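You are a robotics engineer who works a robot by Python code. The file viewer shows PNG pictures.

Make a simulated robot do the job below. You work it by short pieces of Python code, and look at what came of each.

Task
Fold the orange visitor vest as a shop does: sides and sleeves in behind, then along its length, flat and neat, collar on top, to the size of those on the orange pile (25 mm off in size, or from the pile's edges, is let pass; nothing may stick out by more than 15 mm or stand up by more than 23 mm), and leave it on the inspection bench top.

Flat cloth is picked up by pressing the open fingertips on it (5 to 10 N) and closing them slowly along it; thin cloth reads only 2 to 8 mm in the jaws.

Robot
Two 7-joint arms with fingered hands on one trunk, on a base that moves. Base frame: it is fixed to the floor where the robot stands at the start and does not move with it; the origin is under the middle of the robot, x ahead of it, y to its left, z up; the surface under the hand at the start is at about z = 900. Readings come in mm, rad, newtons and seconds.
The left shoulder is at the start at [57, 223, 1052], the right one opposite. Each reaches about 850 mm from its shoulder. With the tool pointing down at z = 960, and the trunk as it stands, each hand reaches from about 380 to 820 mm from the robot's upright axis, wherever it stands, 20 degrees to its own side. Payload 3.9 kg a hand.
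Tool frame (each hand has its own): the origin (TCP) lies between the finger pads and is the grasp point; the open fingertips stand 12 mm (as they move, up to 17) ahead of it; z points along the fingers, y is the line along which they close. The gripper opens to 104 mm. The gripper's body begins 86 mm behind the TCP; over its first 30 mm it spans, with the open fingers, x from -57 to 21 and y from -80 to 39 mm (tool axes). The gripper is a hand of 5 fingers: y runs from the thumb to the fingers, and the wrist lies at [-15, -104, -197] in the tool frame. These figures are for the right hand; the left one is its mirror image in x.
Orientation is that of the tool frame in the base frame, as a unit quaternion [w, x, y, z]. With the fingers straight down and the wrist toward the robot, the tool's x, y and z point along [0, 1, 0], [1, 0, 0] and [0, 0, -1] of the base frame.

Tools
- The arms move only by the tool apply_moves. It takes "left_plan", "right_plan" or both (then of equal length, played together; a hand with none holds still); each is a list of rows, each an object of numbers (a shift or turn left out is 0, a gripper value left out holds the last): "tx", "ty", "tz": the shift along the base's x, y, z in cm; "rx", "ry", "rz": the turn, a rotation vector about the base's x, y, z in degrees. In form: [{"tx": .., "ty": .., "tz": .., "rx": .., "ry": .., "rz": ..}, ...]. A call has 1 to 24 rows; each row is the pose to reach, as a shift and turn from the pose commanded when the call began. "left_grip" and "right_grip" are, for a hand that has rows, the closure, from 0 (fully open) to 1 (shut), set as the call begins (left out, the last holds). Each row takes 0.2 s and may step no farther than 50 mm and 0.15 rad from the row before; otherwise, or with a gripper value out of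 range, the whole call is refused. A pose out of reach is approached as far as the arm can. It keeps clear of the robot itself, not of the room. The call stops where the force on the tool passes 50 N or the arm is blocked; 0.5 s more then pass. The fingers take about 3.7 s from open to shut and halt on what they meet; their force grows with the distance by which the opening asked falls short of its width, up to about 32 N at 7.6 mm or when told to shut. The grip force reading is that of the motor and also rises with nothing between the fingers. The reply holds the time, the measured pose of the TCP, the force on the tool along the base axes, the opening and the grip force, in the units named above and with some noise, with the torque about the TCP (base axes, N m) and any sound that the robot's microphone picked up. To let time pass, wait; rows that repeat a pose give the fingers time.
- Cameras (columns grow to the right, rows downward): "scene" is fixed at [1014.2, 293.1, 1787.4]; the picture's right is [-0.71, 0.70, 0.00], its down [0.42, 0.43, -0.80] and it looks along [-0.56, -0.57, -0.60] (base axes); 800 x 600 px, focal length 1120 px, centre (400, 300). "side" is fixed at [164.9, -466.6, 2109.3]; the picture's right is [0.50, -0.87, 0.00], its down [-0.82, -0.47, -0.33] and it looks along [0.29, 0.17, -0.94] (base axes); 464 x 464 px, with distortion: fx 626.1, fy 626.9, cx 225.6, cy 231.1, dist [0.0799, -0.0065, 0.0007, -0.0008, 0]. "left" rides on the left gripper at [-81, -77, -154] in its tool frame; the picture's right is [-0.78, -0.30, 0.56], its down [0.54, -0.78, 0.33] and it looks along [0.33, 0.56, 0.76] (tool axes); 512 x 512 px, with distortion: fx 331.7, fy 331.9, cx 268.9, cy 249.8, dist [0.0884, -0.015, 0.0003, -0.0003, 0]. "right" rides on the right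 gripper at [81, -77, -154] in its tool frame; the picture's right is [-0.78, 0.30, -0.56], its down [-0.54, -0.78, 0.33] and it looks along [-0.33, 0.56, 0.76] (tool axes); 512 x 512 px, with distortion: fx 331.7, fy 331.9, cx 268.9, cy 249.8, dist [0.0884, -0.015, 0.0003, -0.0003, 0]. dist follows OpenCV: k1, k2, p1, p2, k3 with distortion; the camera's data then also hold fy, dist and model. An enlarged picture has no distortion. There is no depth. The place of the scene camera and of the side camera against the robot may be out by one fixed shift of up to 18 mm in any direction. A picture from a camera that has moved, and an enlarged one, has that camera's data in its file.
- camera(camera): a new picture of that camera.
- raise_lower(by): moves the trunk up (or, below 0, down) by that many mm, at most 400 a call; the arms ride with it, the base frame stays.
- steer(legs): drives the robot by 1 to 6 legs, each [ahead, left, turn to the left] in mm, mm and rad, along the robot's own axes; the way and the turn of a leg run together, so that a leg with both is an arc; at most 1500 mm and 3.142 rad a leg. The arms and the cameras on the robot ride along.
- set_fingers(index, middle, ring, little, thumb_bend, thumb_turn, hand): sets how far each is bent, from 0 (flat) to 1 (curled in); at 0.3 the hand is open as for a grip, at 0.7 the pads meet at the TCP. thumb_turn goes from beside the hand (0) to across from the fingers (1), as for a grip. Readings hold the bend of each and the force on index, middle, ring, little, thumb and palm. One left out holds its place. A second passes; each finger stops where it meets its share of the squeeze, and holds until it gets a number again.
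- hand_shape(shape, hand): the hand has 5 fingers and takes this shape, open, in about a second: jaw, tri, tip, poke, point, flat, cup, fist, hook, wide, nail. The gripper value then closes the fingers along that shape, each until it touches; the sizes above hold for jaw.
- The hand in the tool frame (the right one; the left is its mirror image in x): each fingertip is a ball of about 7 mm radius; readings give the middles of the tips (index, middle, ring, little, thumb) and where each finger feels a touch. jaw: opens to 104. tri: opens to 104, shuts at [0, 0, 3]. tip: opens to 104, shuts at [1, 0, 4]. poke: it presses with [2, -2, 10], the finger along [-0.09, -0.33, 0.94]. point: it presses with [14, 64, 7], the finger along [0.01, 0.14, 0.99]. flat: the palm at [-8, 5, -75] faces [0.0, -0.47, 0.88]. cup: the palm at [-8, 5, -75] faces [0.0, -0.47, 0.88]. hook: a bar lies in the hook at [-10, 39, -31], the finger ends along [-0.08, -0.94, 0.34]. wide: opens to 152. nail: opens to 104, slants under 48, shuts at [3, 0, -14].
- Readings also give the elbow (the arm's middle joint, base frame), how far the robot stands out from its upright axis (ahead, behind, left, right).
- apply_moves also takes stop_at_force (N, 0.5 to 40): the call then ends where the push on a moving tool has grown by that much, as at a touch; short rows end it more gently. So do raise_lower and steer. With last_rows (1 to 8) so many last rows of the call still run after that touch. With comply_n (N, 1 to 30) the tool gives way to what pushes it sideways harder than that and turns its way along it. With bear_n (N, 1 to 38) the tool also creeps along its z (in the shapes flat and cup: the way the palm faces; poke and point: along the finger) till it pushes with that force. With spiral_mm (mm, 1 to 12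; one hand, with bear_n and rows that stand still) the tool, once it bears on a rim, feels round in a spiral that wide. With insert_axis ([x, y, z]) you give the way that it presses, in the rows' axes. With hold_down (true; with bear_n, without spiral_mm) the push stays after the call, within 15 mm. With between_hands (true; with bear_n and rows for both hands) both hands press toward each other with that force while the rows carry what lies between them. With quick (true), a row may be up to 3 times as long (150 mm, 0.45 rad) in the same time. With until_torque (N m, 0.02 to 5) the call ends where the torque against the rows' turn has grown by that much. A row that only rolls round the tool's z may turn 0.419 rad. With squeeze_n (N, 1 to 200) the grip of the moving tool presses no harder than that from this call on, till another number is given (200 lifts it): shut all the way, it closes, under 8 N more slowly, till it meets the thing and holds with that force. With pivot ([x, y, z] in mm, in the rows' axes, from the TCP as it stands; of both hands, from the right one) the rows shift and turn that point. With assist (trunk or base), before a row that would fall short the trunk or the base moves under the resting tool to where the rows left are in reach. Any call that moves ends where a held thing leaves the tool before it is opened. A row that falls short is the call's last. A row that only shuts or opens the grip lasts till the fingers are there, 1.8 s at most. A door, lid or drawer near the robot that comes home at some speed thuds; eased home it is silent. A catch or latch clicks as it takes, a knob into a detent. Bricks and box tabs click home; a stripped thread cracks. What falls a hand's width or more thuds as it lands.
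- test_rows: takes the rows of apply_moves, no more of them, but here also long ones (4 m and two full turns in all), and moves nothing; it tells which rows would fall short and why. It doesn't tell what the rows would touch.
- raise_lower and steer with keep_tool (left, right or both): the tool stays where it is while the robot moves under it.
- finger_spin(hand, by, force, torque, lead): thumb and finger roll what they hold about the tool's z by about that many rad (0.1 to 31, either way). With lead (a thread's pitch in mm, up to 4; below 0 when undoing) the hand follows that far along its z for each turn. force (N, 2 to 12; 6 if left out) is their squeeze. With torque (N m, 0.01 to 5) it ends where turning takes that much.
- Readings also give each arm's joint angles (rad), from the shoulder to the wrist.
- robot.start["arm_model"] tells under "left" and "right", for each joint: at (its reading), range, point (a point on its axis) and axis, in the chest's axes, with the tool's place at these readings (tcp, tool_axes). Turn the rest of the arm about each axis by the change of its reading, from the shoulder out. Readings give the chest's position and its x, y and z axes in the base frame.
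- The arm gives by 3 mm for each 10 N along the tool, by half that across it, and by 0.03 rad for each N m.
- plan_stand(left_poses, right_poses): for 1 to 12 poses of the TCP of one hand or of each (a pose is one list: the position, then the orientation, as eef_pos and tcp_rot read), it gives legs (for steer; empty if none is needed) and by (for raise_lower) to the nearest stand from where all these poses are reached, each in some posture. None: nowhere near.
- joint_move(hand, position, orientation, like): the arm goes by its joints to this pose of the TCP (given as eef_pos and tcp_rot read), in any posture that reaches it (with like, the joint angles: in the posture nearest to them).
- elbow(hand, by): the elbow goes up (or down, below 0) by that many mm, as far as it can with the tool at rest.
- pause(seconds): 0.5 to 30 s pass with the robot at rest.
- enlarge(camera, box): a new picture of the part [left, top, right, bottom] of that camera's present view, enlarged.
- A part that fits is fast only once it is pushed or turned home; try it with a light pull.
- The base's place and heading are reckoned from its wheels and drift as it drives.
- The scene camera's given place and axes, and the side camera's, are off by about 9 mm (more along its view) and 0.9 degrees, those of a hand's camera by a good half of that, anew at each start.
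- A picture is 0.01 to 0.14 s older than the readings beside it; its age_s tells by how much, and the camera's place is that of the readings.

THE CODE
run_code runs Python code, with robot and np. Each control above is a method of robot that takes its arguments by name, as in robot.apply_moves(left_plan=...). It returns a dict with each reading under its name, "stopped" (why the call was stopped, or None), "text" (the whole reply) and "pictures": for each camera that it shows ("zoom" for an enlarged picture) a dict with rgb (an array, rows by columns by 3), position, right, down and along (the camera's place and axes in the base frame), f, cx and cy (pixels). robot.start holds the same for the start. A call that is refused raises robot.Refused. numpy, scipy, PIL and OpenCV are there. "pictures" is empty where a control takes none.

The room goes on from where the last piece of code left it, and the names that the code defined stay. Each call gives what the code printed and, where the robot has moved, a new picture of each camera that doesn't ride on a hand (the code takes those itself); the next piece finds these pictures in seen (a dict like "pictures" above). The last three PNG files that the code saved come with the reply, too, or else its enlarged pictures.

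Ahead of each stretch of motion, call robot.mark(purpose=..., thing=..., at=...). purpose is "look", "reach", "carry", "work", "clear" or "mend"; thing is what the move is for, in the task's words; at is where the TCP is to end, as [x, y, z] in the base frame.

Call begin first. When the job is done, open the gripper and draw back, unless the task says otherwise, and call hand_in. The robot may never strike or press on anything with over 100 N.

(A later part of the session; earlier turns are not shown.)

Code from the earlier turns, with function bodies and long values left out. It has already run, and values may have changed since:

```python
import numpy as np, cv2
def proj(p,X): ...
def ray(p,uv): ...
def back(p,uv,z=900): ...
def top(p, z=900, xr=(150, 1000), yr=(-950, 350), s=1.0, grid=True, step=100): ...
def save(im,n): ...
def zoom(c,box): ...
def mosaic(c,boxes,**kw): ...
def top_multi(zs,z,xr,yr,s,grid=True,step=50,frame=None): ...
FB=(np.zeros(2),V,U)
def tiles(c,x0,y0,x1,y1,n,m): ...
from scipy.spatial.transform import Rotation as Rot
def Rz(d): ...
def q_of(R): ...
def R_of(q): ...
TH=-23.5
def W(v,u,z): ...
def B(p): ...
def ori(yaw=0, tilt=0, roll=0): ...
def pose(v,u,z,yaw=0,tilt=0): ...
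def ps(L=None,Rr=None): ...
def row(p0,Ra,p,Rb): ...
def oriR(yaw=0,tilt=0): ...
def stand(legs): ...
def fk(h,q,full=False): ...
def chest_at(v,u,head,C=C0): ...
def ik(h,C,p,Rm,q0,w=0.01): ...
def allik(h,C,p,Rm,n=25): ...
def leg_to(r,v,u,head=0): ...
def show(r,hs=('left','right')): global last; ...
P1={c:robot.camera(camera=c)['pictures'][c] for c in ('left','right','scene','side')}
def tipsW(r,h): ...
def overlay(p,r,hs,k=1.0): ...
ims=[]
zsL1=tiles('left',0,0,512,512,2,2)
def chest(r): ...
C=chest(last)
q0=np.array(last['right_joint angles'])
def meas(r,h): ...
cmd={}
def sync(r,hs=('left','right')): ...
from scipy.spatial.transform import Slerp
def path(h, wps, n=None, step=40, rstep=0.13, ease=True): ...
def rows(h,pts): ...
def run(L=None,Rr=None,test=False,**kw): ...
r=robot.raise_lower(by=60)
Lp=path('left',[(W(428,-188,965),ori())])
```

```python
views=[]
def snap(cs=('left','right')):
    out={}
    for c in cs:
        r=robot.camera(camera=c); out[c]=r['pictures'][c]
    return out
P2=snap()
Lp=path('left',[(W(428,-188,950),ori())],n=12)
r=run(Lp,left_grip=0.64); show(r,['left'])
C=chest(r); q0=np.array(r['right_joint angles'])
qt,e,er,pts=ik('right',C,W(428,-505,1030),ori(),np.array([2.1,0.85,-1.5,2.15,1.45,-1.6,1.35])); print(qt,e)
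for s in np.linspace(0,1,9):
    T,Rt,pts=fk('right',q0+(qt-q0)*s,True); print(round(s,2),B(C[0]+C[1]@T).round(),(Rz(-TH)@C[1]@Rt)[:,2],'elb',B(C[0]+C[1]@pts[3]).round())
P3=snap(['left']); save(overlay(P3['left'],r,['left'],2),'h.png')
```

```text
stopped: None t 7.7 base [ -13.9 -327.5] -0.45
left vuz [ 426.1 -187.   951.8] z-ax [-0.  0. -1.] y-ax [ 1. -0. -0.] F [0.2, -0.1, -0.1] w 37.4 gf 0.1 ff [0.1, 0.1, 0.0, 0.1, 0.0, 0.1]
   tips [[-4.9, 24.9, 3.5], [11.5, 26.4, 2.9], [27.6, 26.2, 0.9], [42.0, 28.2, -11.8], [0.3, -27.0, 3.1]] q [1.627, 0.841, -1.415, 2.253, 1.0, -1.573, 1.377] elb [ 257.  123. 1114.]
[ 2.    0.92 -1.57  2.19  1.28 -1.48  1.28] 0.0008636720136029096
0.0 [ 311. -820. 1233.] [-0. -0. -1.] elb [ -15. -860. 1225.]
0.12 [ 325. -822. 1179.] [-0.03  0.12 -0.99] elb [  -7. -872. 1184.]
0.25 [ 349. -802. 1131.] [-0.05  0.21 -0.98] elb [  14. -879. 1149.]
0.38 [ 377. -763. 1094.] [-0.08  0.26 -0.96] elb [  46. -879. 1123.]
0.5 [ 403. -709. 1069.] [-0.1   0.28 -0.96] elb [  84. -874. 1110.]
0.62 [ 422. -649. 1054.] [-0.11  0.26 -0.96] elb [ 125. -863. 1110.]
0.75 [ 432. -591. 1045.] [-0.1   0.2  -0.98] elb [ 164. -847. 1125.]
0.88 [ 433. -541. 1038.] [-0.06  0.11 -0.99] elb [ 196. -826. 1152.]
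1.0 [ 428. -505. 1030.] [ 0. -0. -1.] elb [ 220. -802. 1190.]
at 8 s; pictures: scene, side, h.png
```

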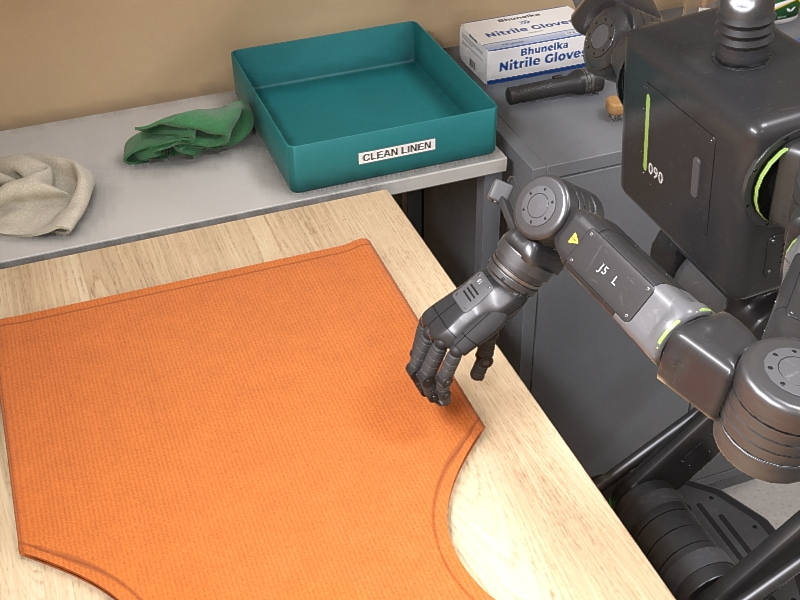

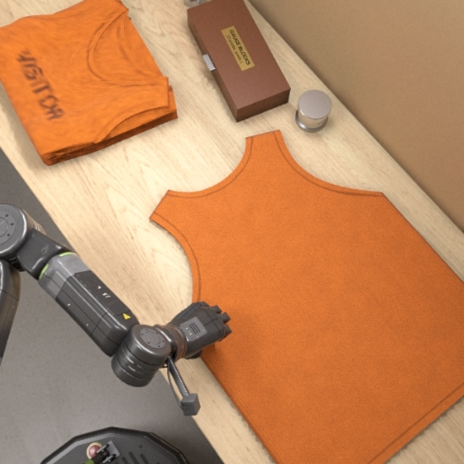

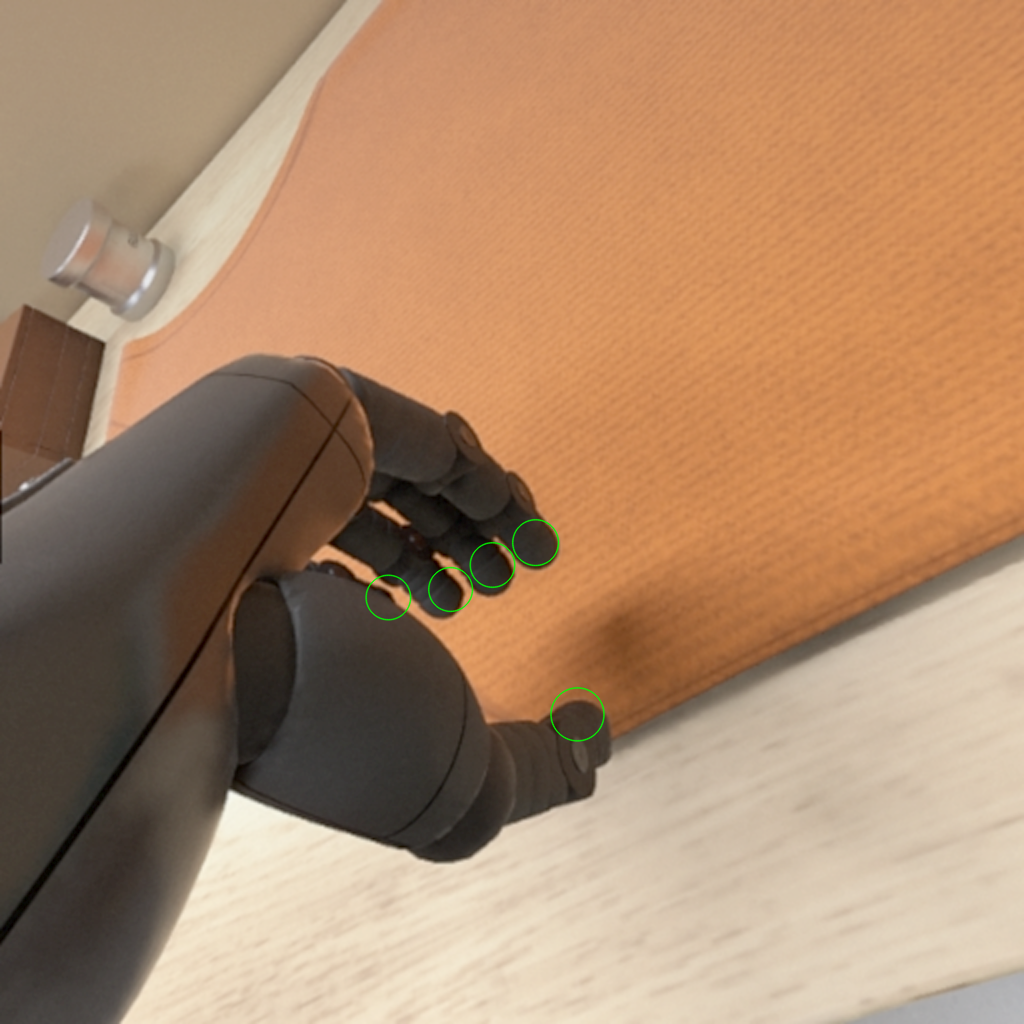

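```python
robot.mark(purpose='reach',thing='orange visitor vest, near hem corner',at=[float(a) for a in W(428,-505,912)])
r=robot.joint_move(hand='right',position=[float(a) for a in W(428,-505,1045)],orientation=q_of(ori()),like=[float(a) for a in qt]); show(r,['right']); sync(r,['right'])
P3b=snap(['right'])
Rp=path('right',[(W(428,-505,950),ori())],n=9)
r=run(Rr=Rp,right_grip=0.64); show(r)
P4=snap(); R4=r
save(np.hstack([overlay(P4[h],r,[h],1.5) for h in ('left','right')]),'h.png')
save(np.vstack([top_multi([P4[h]],903,(320,560),(-620,-60),2.5,frame=FB) for h in ('left','right')]),'c.png')
```

```text
stopped: None t 11.9 base [ -13.9 -327.5] -0.45
right vuz [ 428.6 -504.8 1044.8] z-ax [-0. -0. -1.] y-ax [ 1.  0. -0.] F [0.0, 0.0, 0.1] w 103.6 gf 0.0 ff [0.0, 0.1, 0.0, 0.1, 0.0, 0.0]
   tips [[5.6, 57.6, 2.6], [-11.5, 58.7, 3.4], [-27.5, 58.9, -0.1], [-43.0, 57.6, -19.0], [-0.5, -59.1, 2.2]] q [1.981, 0.913, -1.487, 2.173, 1.314, -1.538, 1.251] elb [ 224. -801. 1188.]
stopped: None t 14.1 base [ -13.9 -327.5] -0.45
left vuz [ 427.5 -185.6  951.5] z-ax [-0.  0. -1.] y-ax [ 1. -0. -0.] F [-0.1, -0.2, -0.1] w 37.4 gf 0.1 ff [0.0, 0.0, 0.0, 0.0, 0.0, 0.0]
   tips [[-4.9, 24.9, 3.5], [11.5, 26.4, 2.9], [27.6, 26.2, 0.9], [42.0, 28.2, -11.8], [0.3, -27.0, 3.1]] q [1.646, 0.845, -1.436, 2.253, 1.007, -1.56, 1.384] elb [ 256.  123. 1118.]
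right vuz [ 427.4 -505.3  950.2] z-ax [-0.  0. -1.] y-ax [ 1.  0. -0.] F [0.2, 0.0, 0.0] w 38.2 gf 0.0 ff [0.0, 0.1, 0.0, 0.0, 0.1, 0.1]
   tips [[6.5, 25.6, 4.6], [-11.7, 26.1, 3.8], [-27.2, 27.5, -0.5], [-43.2, 27.9, -11.8], [0.2, -25.4, 3.0]] q [1.803, 0.944, -1.618, 2.264, 1.054, -1.415, 1.36] elb [ 226. -808. 1147.]
at 14 s; pictures: scene, side, h.png, c.png
```

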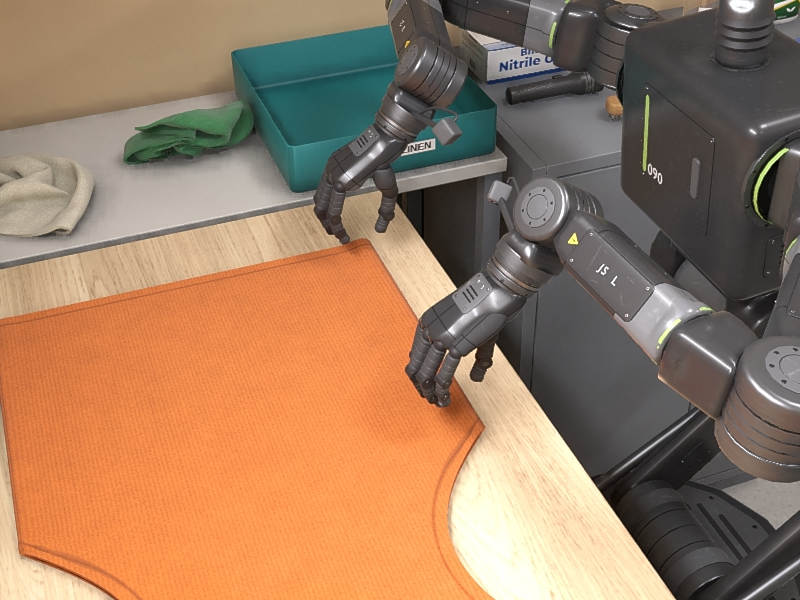

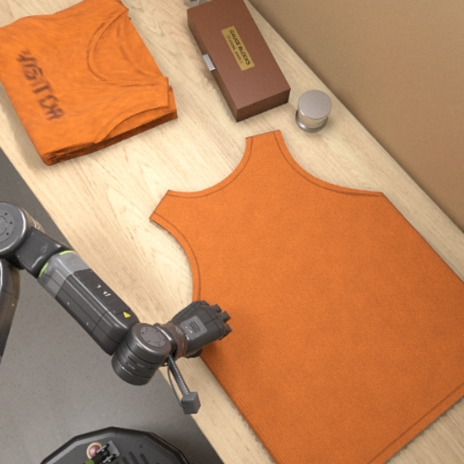

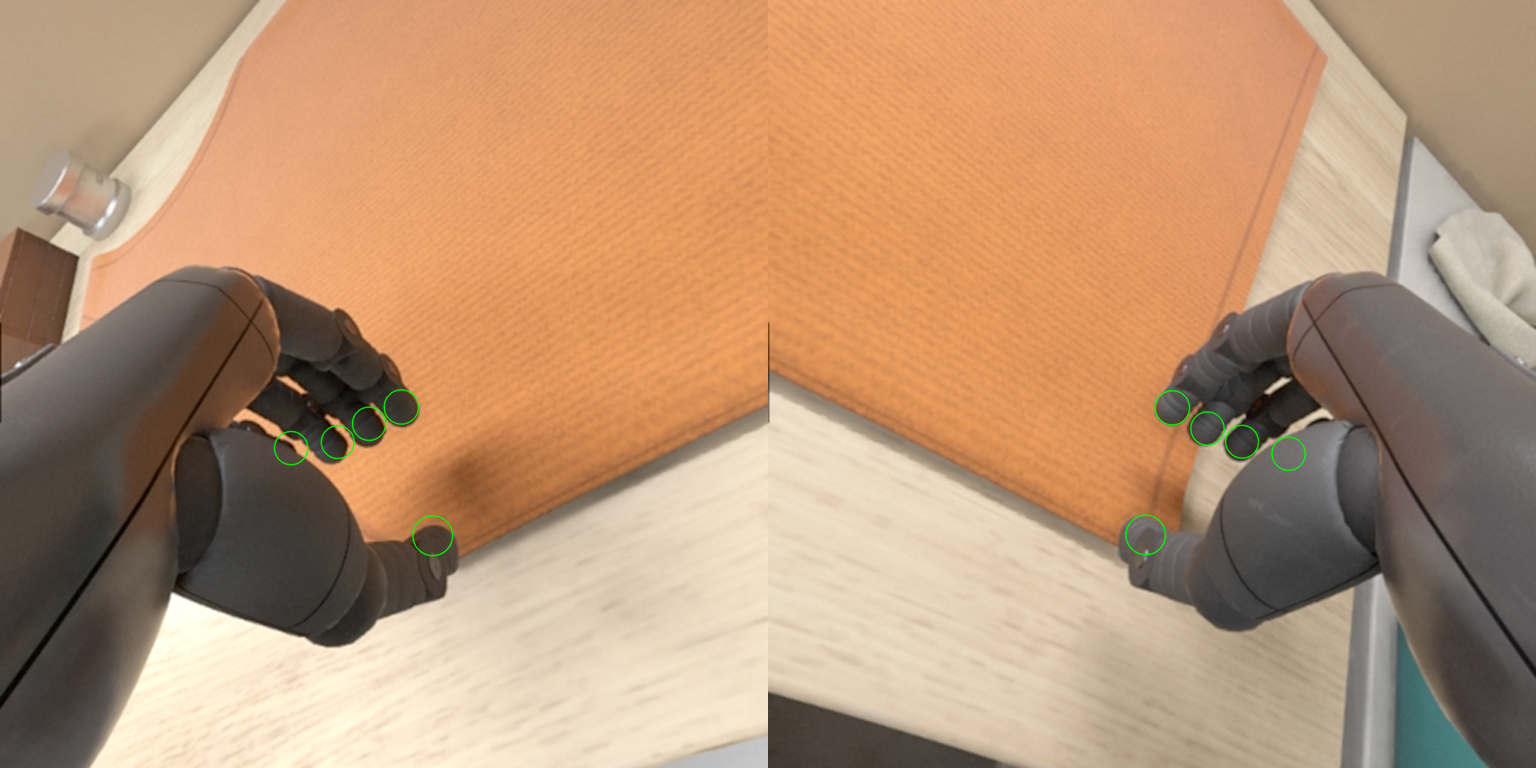

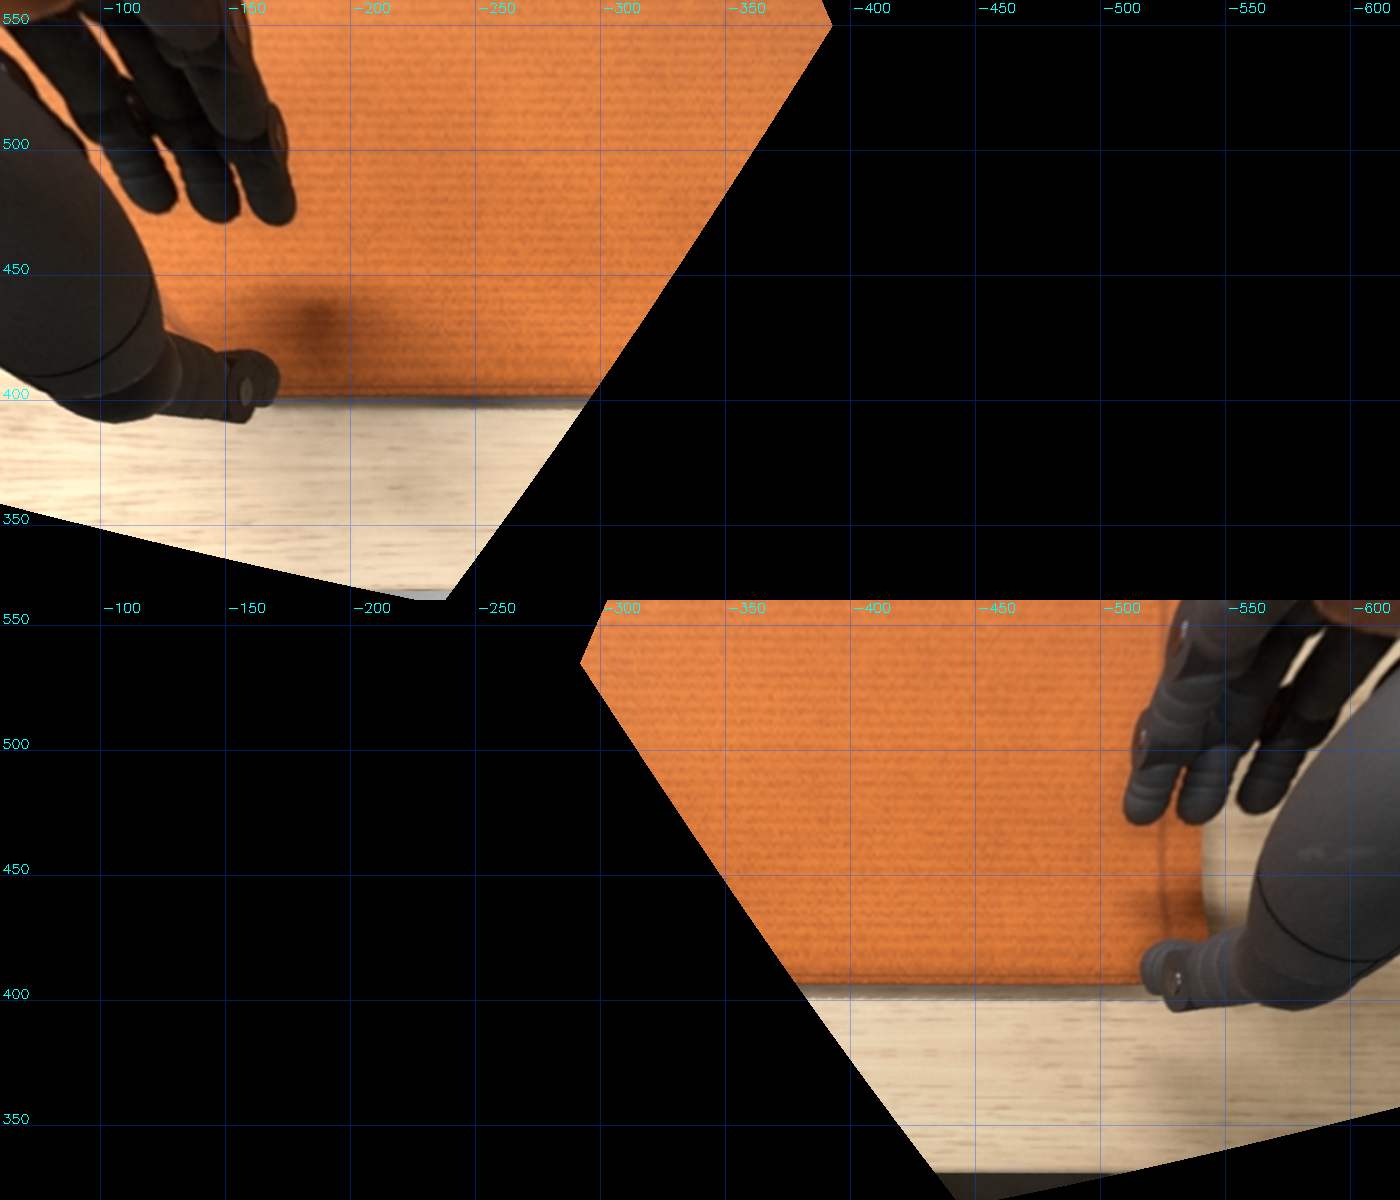

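```python
robot.mark(purpose='reach',thing='orange visitor vest, near side edge',at=[float(a) for a in W(425,-180,912)])
Lp=path('left',[(W(425,-180,923),ori())],n=4); Rp=path('right',[(W(428,-508,923),ori())],n=4)
r=run(Lp,Rp); show(r)
r=run([cmd['left']]*5,[cmd['right']]*5,bear_n=6); show(r); print(r['text'])
def handzoom(r,name='h.png',box={'left':[170,220,390,440],'right':[150,220,370,440]},g=0.75):
    zz={h:zoom(h,box[h]) for h in ('left','right')}
    save(np.hstack([cv2.resize(np.clip((zz[h]['rgb']/255.)**g*255,0,255).astype(np.uint8),(768,768),interpolation=cv2.INTER_CUBIC) for h in ('left','right')]),name); return zz
zz=handzoom(r)
```

```text
stopped: None t 15.8 base [ -13.9 -327.5] -0.45
left vuz [ 422.7 -178.8  925. ] z-ax [-0.  0. -1.] y-ax [ 1. -0. -0.] F [0.1, -0.2, -0.1] w 37.4 gf 0.0 ff [0.0, 0.0, 0.1, 0.1, 0.0, 0.0]
   tips [[-4.9, 24.9, 3.5], [11.5, 26.4, 2.9], [27.6, 26.2, 0.9], [42.0, 28.2, -11.8], [0.3, -27.0, 3.1]] q [1.585, 0.876, -1.466, 2.281, 0.93, -1.525, 1.396] elb [ 248.  131. 1103.]
right vuz [ 427.  -508.2  923. ] z-ax [-0. -0. -1.] y-ax [ 1.  0. -0.] F [0.1, 0.1, -0.1] w 38.2 gf 0.1 ff [0.0, 0.1, 0.0, 0.1, 0.1, 0.0]
   tips [[6.5, 25.6, 4.6], [-11.7, 26.1, 3.8], [-27.2, 27.5, -0.5], [-43.2, 27.9, -11.8], [0.2, -25.4, 3.0]] q [1.738, 0.956, -1.648, 2.271, 0.969, -1.382, 1.379] elb [ 224. -810. 1133.]
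stopped: None t 17.4 base [ -13.9 -327.5] -0.45
left vuz [ 423.2 -178.7  916.2] z-ax [ 0.01  0.   -1.  ] y-ax [ 1.   -0.    0.01] F [0.2, -0.1, 4.4] w 37.0 gf 0.1 ff [0.0, 0.0, 0.1, 0.1, 0.0, 0.0]
   tips [[-4.9, 24.9, 3.5], [10.3, 26.7, 3.5], [27.6, 26.2, 0.9], [42.0, 28.2, -11.8], [0.3, -27.0, 3.1]] q [1.56, 0.878, -1.478, 2.283, 0.888, -1.513, 1.405] elb [ 247.  131. 1098.]
right vuz [ 427.2 -508.   916.2] z-ax [ 0.01 -0.   -1.  ] y-ax [ 1.   -0.    0.01] F [0.3, -0.3, 4.5] w 38.2 gf 0.0 ff [0.0, 0.1, 0.1, 0.0, 0.0, 0.0]
   tips [[5.9, 25.7, 4.1], [-11.7, 26.1, 3.8], [-27.2, 27.5, -0.5], [-43.2, 27.9, -11.8], [0.2, -25.4, 3.0]] q [1.717, 0.955, -1.655, 2.276, 0.929, -1.375, 1.396] elb [ 225. -810. 1128.]
clock: 17.4
left_eef_pos: [316.9, -332.6, 916.2]
left_tcp_rot: [0.003, 0.837, 0.548, 0.003]
left_wrist_force: [0.2, -0.1, 4.4]
left_mean force: [0.2, -0.29, 1.96]
left_moment: [0.0, -0.11, 0.01]
left_grip_width: 37.0
left_gripper_force: 0.1
left_shape: jaw
left_bend: [0.56, 0.56, 0.55, 0.56, 0.56, 1.0]
left_finger forces: [0.0, 0.0, 0.1, 0.1, 0.0, 0.0]
left_fingertips: [[-4.9, 24.9, 3.5], [10.3, 26.7, 3.5], [27.6, 26.2, 0.9], [42.0, 28.2, -11.8], [0.3, -27.0, 3.1]]
left_joint angles: [1.56, 0.878, -1.478, 2.283, 0.888, -1.513, 1.405]
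left_elbow: [279.0, 22.0, 1098.0]
right_eef_pos: [189.2, -636.2, 916.2]
right_tcp_rot: [0.004, 0.836, 0.548, 0.002]
right_wrist_force: [0.3, -0.3, 4.5]
right_mean force: [0.05, -0.01, 2.47]
right_moment: [-0.05, -0.08, 0.0]
right_grip_width: 38.2
right_gripper_force: 0.0
right_shape: jaw
right_bend: [0.56, 0.56, 0.55, 0.56, 0.55, 1.0]
right_finger forces: [0.0, 0.1, 0.1, 0.0, 0.0, 0.0]
right_fingertips: [[5.9, 25.7, 4.1], [-11.7, 26.1, 3.8], [-27.2, 27.5, -0.5], [-43.2, 27.9, -11.8], [0.2, -25.4, 3.0]]
right_joint angles: [1.717, 0.955, -1.655, 2.276, 0.929, -1.375, 1.396]
right_elbow: [-117.0, -832.1, 1128.0]
left joints allow a turn about the tool's z of: [4.189, -1.571]
right joints allow a turn about the tool's z of: [1.745, -4.014]
trunk travel left (down, up): [-236.0, 155.0]
robot x, y, heading: [-143.3, -294.8, -0.418]
stands out: [500.0, 400.0, 530.0, 540.0]
chest position: [-147.9, -295.6, 1120.8]
chest axes: [[0.9117, -0.4014, -0.0877], [0.403, 0.9152, 0.0003], [0.0801, -0.0356, 0.9962]]
at 17 s; pictures: scene, side, h.png
```

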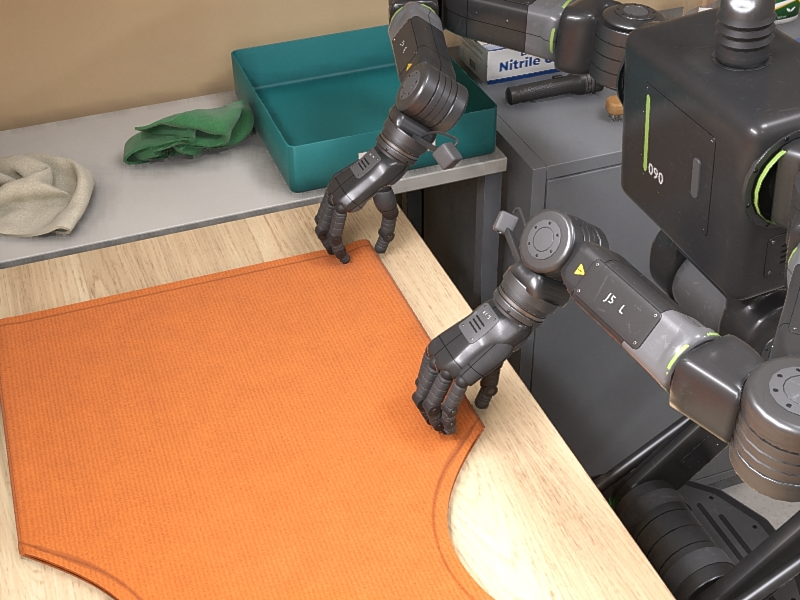

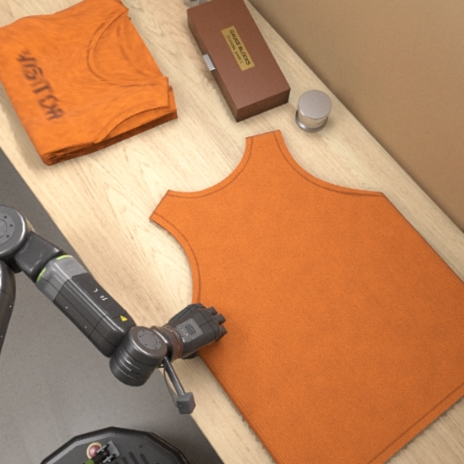

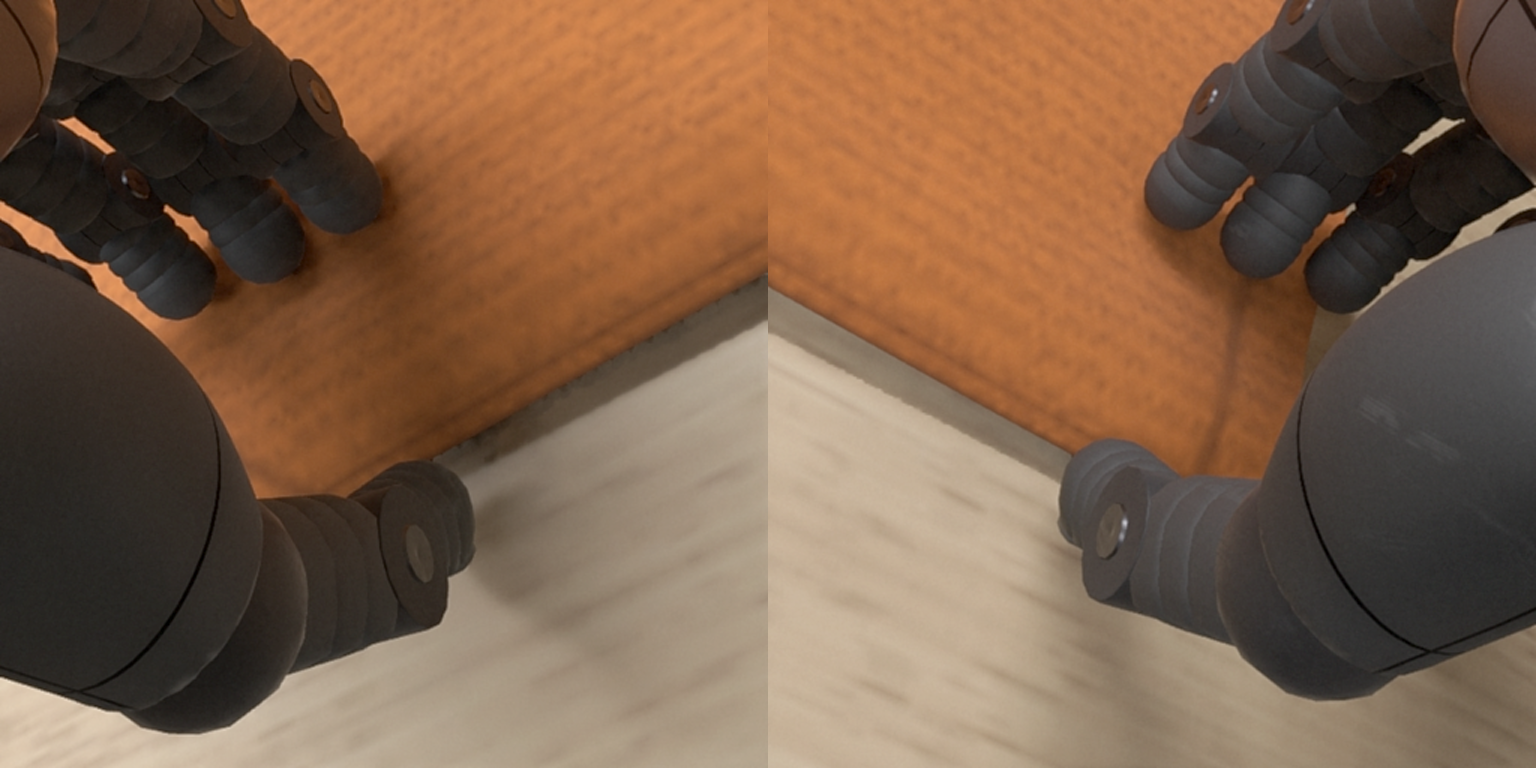

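```python
def about(h,tp,Rnew,dv=np.zeros(3)):
    p,Rm=cmd[h]; piv=p+Rm@np.array(tp); return (piv-Rnew@np.array(tp)+dv,Rnew)
def load(r,h):
    F=np.array(r[h+'_wrist_force']); M=np.array(r[h+'_moment'])
    return B([-M[1]/F[2]*1000,M[0]/F[2]*1000,F[2]]).round(1)
robot.mark(purpose='reach',thing='orange visitor vest, pinch of the near side edge',at=[float(a) for a in W(440,-180,914)])
Lp=path('left',[about('left',[0,26,10],ori(0,5))],n=3); Rp=path('right',[about('right',[0,26,10],ori(0,5))],n=3)
r=run(Lp+Lp[-1:],Rp+Rp[-1:],bear_n=7); show(r); print(load(r,'left'),load(r,'right'))
zz=handzoom(r)
```

```text
stopped: None t 18.7 base [ -13.9 -327.5] -0.45
left vuz [ 422.1 -178.6  914.6] z-ax [ 0.09 -0.   -1.  ] y-ax [ 1.   -0.    0.09] F [-0.4, -0.2, 8.2] w 36.8 gf 0.2 ff [0.0, 0.0, 0.1, 0.0, 4.3, 0.1]
   tips [[-5.7, 25.9, 3.7], [10.3, 26.7, 3.5], [27.6, 26.2, 0.9], [42.0, 28.2, -11.8], [0.3, -27.0, 3.1]] q [1.536, 0.892, -1.496, 2.337, 0.777, -1.513, 1.452] elb [ 244.  134. 1092.]
right vuz [ 425.9 -508.   914.2] z-ax [ 0.09  0.   -1.  ] y-ax [1.   0.   0.09] F [0.1, 0.0, 5.1] w 38.5 gf 0.1 ff [0.0, 0.0, 0.0, 0.0, 0.0, 0.1]
   tips [[6.1, 25.9, 4.1], [-11.7, 26.1, 3.8], [-27.2, 27.5, -0.5], [-43.2, 27.9, -11.8], [0.2, -25.4, 3.0]] q [1.688, 0.976, -1.669, 2.332, 0.805, -1.374, 1.45] elb [ 220. -814. 1122.]
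[-5.9  1.4  8.2] [21.4 -9.9  5.1]
at 19 s; pictures: scene, side, h.png
```

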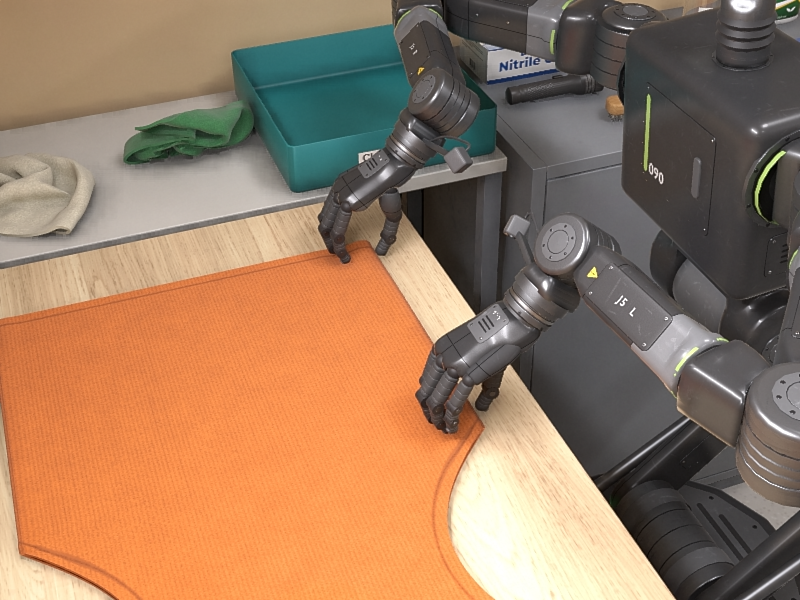

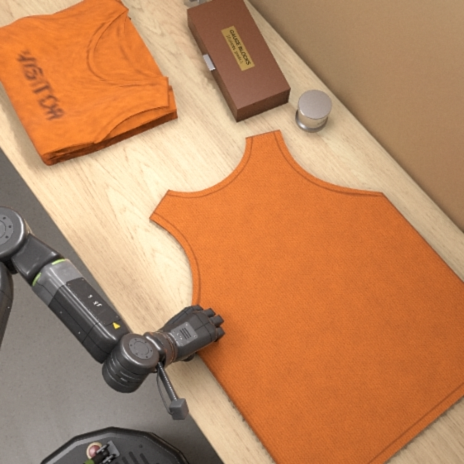

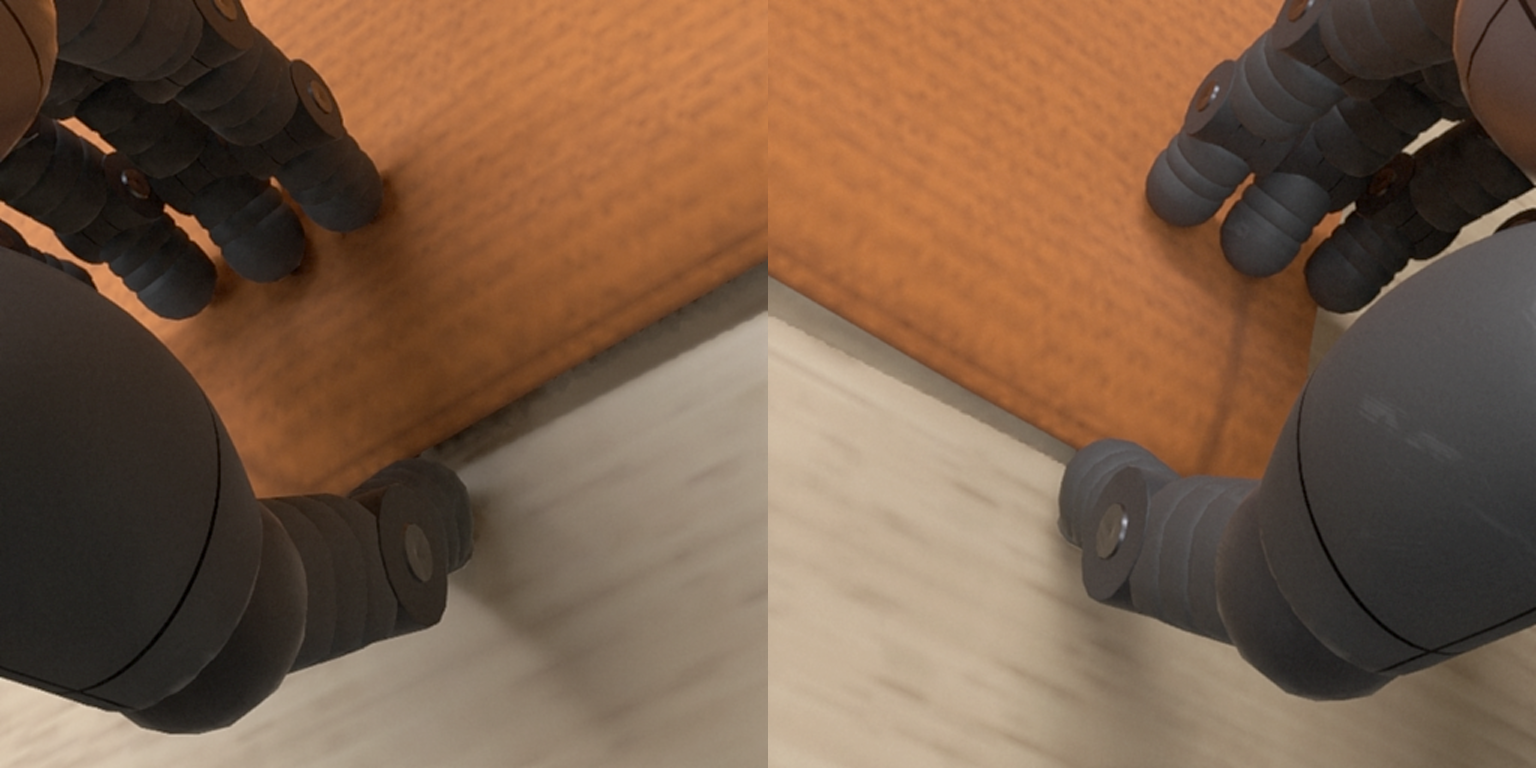

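```python
def slide(h,d,ks):
    p,Rm=cmd[h]; return [(p+np.array(d)*k,Rm) for k in ks]
ks=[0.2,0.4,0.6,0.8,0.95,1,1,1,1,1]
d=W(13,0,0.5)
r=run(slide('left',d,ks),slide('right',d,ks),bear_n=7,left_grip=1,right_grip=1,squeeze_n=16); show(r); print(load(r,'left'),load(r,'right'))
zz=handzoom(r)
a=zoom('scene',[300,200,540,460]); save(a['rgb'],'a.png')
```

```text
stopped: None t 21.3 base [ -13.9 -327.5] -0.45
left vuz [ 435.2 -179.1  915.6] z-ax [ 0.09 -0.   -1.  ] y-ax [ 1.   -0.    0.09] F [-0.1, -1.7, 5.9] w 0.0 gf 15.6 ff [0.1, 0.0, 0.0, 0.0, 0.0, 0.0]
   tips [[-9.7, 3.5, 3.9], [10.6, 5.9, 2.7], [27.3, 0.4, 0.0], [43.0, 2.0, -11.9], [1.6, -8.6, 2.7]] q [1.536, 0.88, -1.489, 2.292, 0.78, -1.494, 1.426] elb [ 247.  131. 1092.]
right vuz [ 439.5 -507.3  915.8] z-ax [ 0.09  0.01 -1.  ] y-ax [1.   0.   0.09] F [1.1, 1.8, 6.7] w 0.0 gf 15.9 ff [0.0, 0.1, 0.1, 0.0, 0.0, 0.0]
   tips [[3.7, 7.3, 5.4], [-11.1, 6.2, 4.2], [-27.6, 0.1, 0.0], [-43.7, 1.8, -12.0], [0.7, -8.2, 3.0]] q [1.688, 0.962, -1.658, 2.285, 0.817, -1.353, 1.422] elb [ 223. -811. 1122.]
[2.4 2.9 5.9] [8.  0.2 6.7]
at 22 s; pictures: scene, side, h.png, a.png
```

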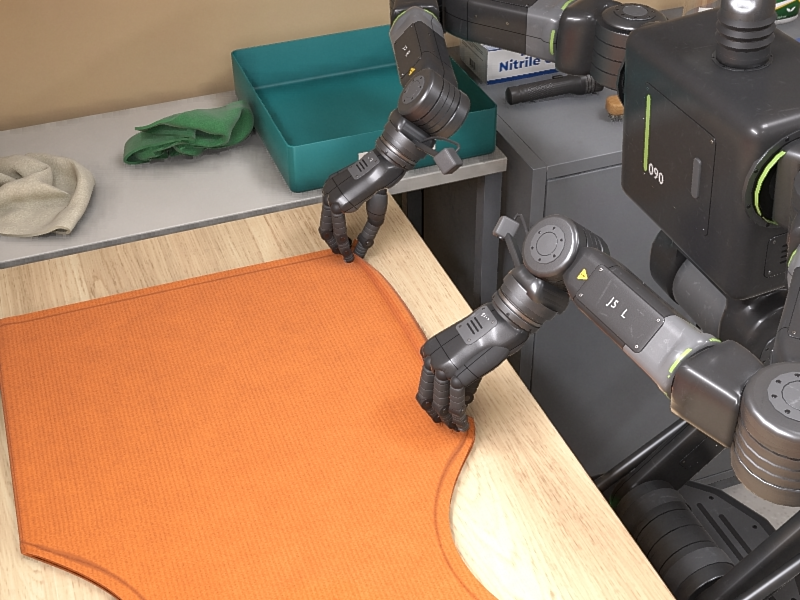

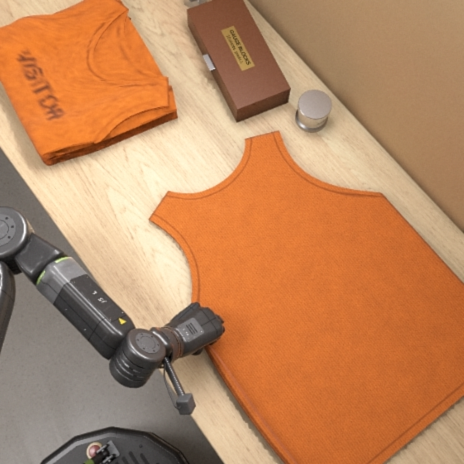

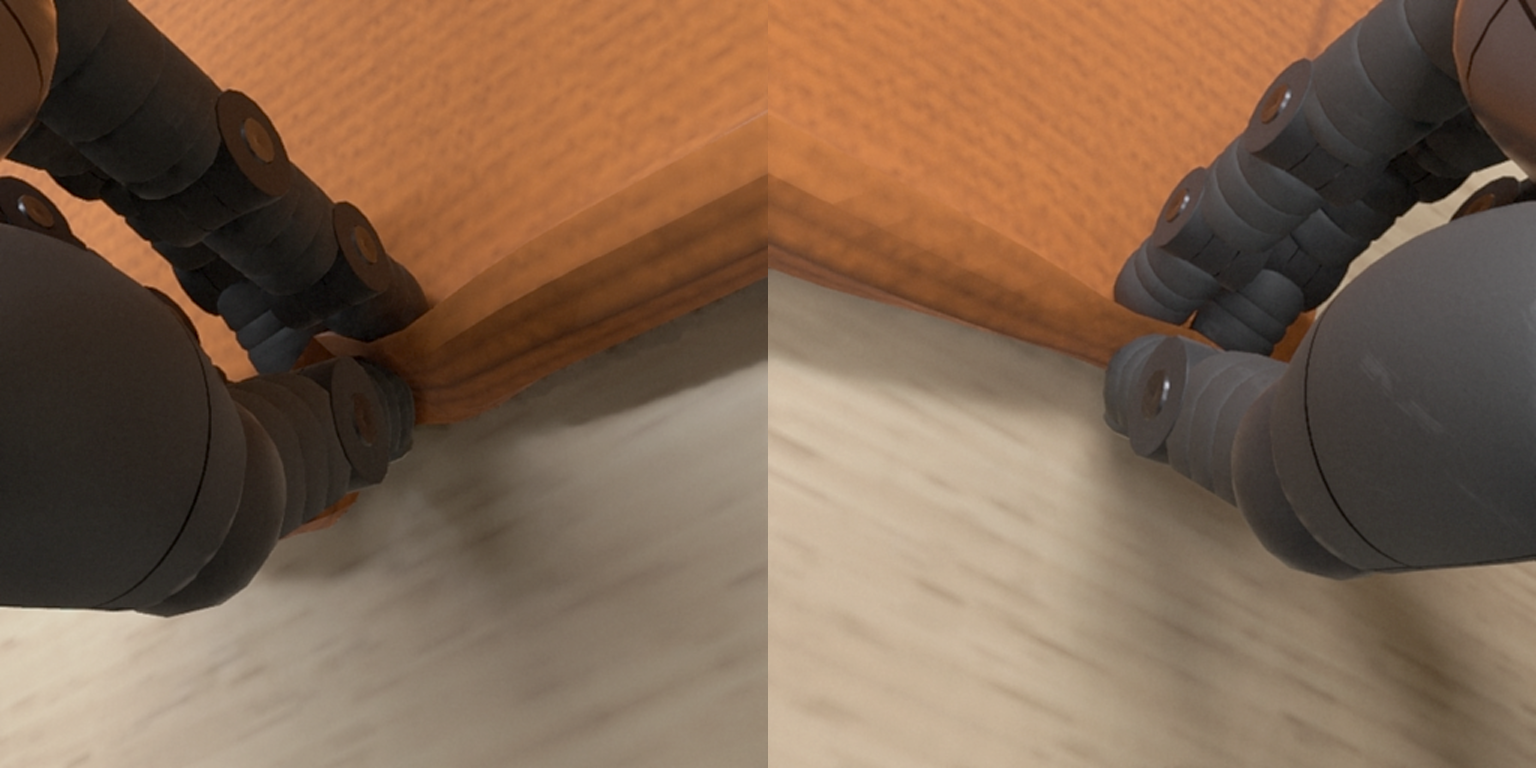

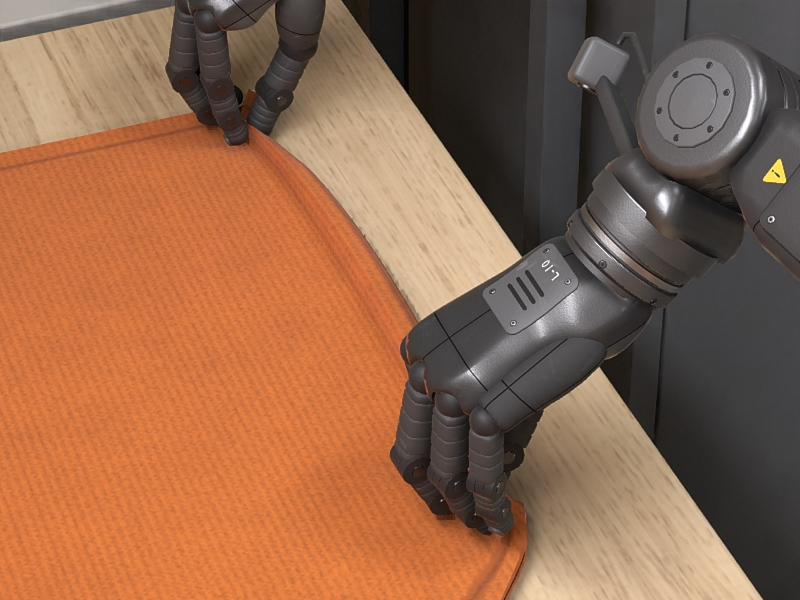

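```python
robot.mark(purpose='work',thing='orange visitor vest, fold near side in',at=[float(a) for a in W(525,-179,928)])
Lp=path('left',[(W(440,-178.5,932),ori(0,2)),(W(455,-178,949),ori(0,-4)),(W(475,-177.5,958),ori(0,-10))],n=8)
Rp=path('right',[(W(444,-508,932),ori(0,2)),(W(458,-508.5,949),ori(0,-4)),(W(478,-509,958),ori(0,-10))],n=8)
r=run(Lp,Rp); show(r)
zz=handzoom(r,box={'left':[130,170,450,490],'right':[90,170,410,490]})
a=zoom('scene',[240,170,540,470]); save(a['rgb'],'a.png')
```

```text
stopped: None t 23.7 base [ -13.9 -327.5] -0.45
left vuz [ 475.  -177.7  955. ] z-ax [-0.17  0.   -0.98] y-ax [ 0.98  0.   -0.17] F [-0.3, -0.7, 0.0] w 0.0 gf 16.2 ff [0.0, 0.0, 0.0, 0.0, 0.1, 0.0]
   tips [[-6.0, 4.1, 4.5], [11.1, 6.7, 3.1], [28.2, -0.6, 0.8], [43.0, 2.0, -11.9], [3.6, -9.2, 3.0]] q [1.644, 0.768, -1.388, 1.943, 1.189, -1.55, 1.15] elb [ 273.  106. 1118.]
right vuz [ 477.6 -509.4  954.4] z-ax [-0.18 -0.   -0.98] y-ax [ 0.98 -0.01 -0.18] F [0.3, 0.7, -0.1] w 0.0 gf 17.0 ff [0.0, 0.0, 0.0, 0.0, 0.0, 0.0]
   tips [[3.7, 7.3, 5.4], [-10.3, 4.1, 3.8], [-27.6, 0.1, 0.0], [-43.7, 1.8, -12.0], [-2.2, -7.3, 2.4]] q [1.785, 0.833, -1.566, 1.93, 1.265, -1.426, 1.119] elb [ 253. -783. 1148.]
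at 24 s; pictures: scene, side, h.png, a.png
```

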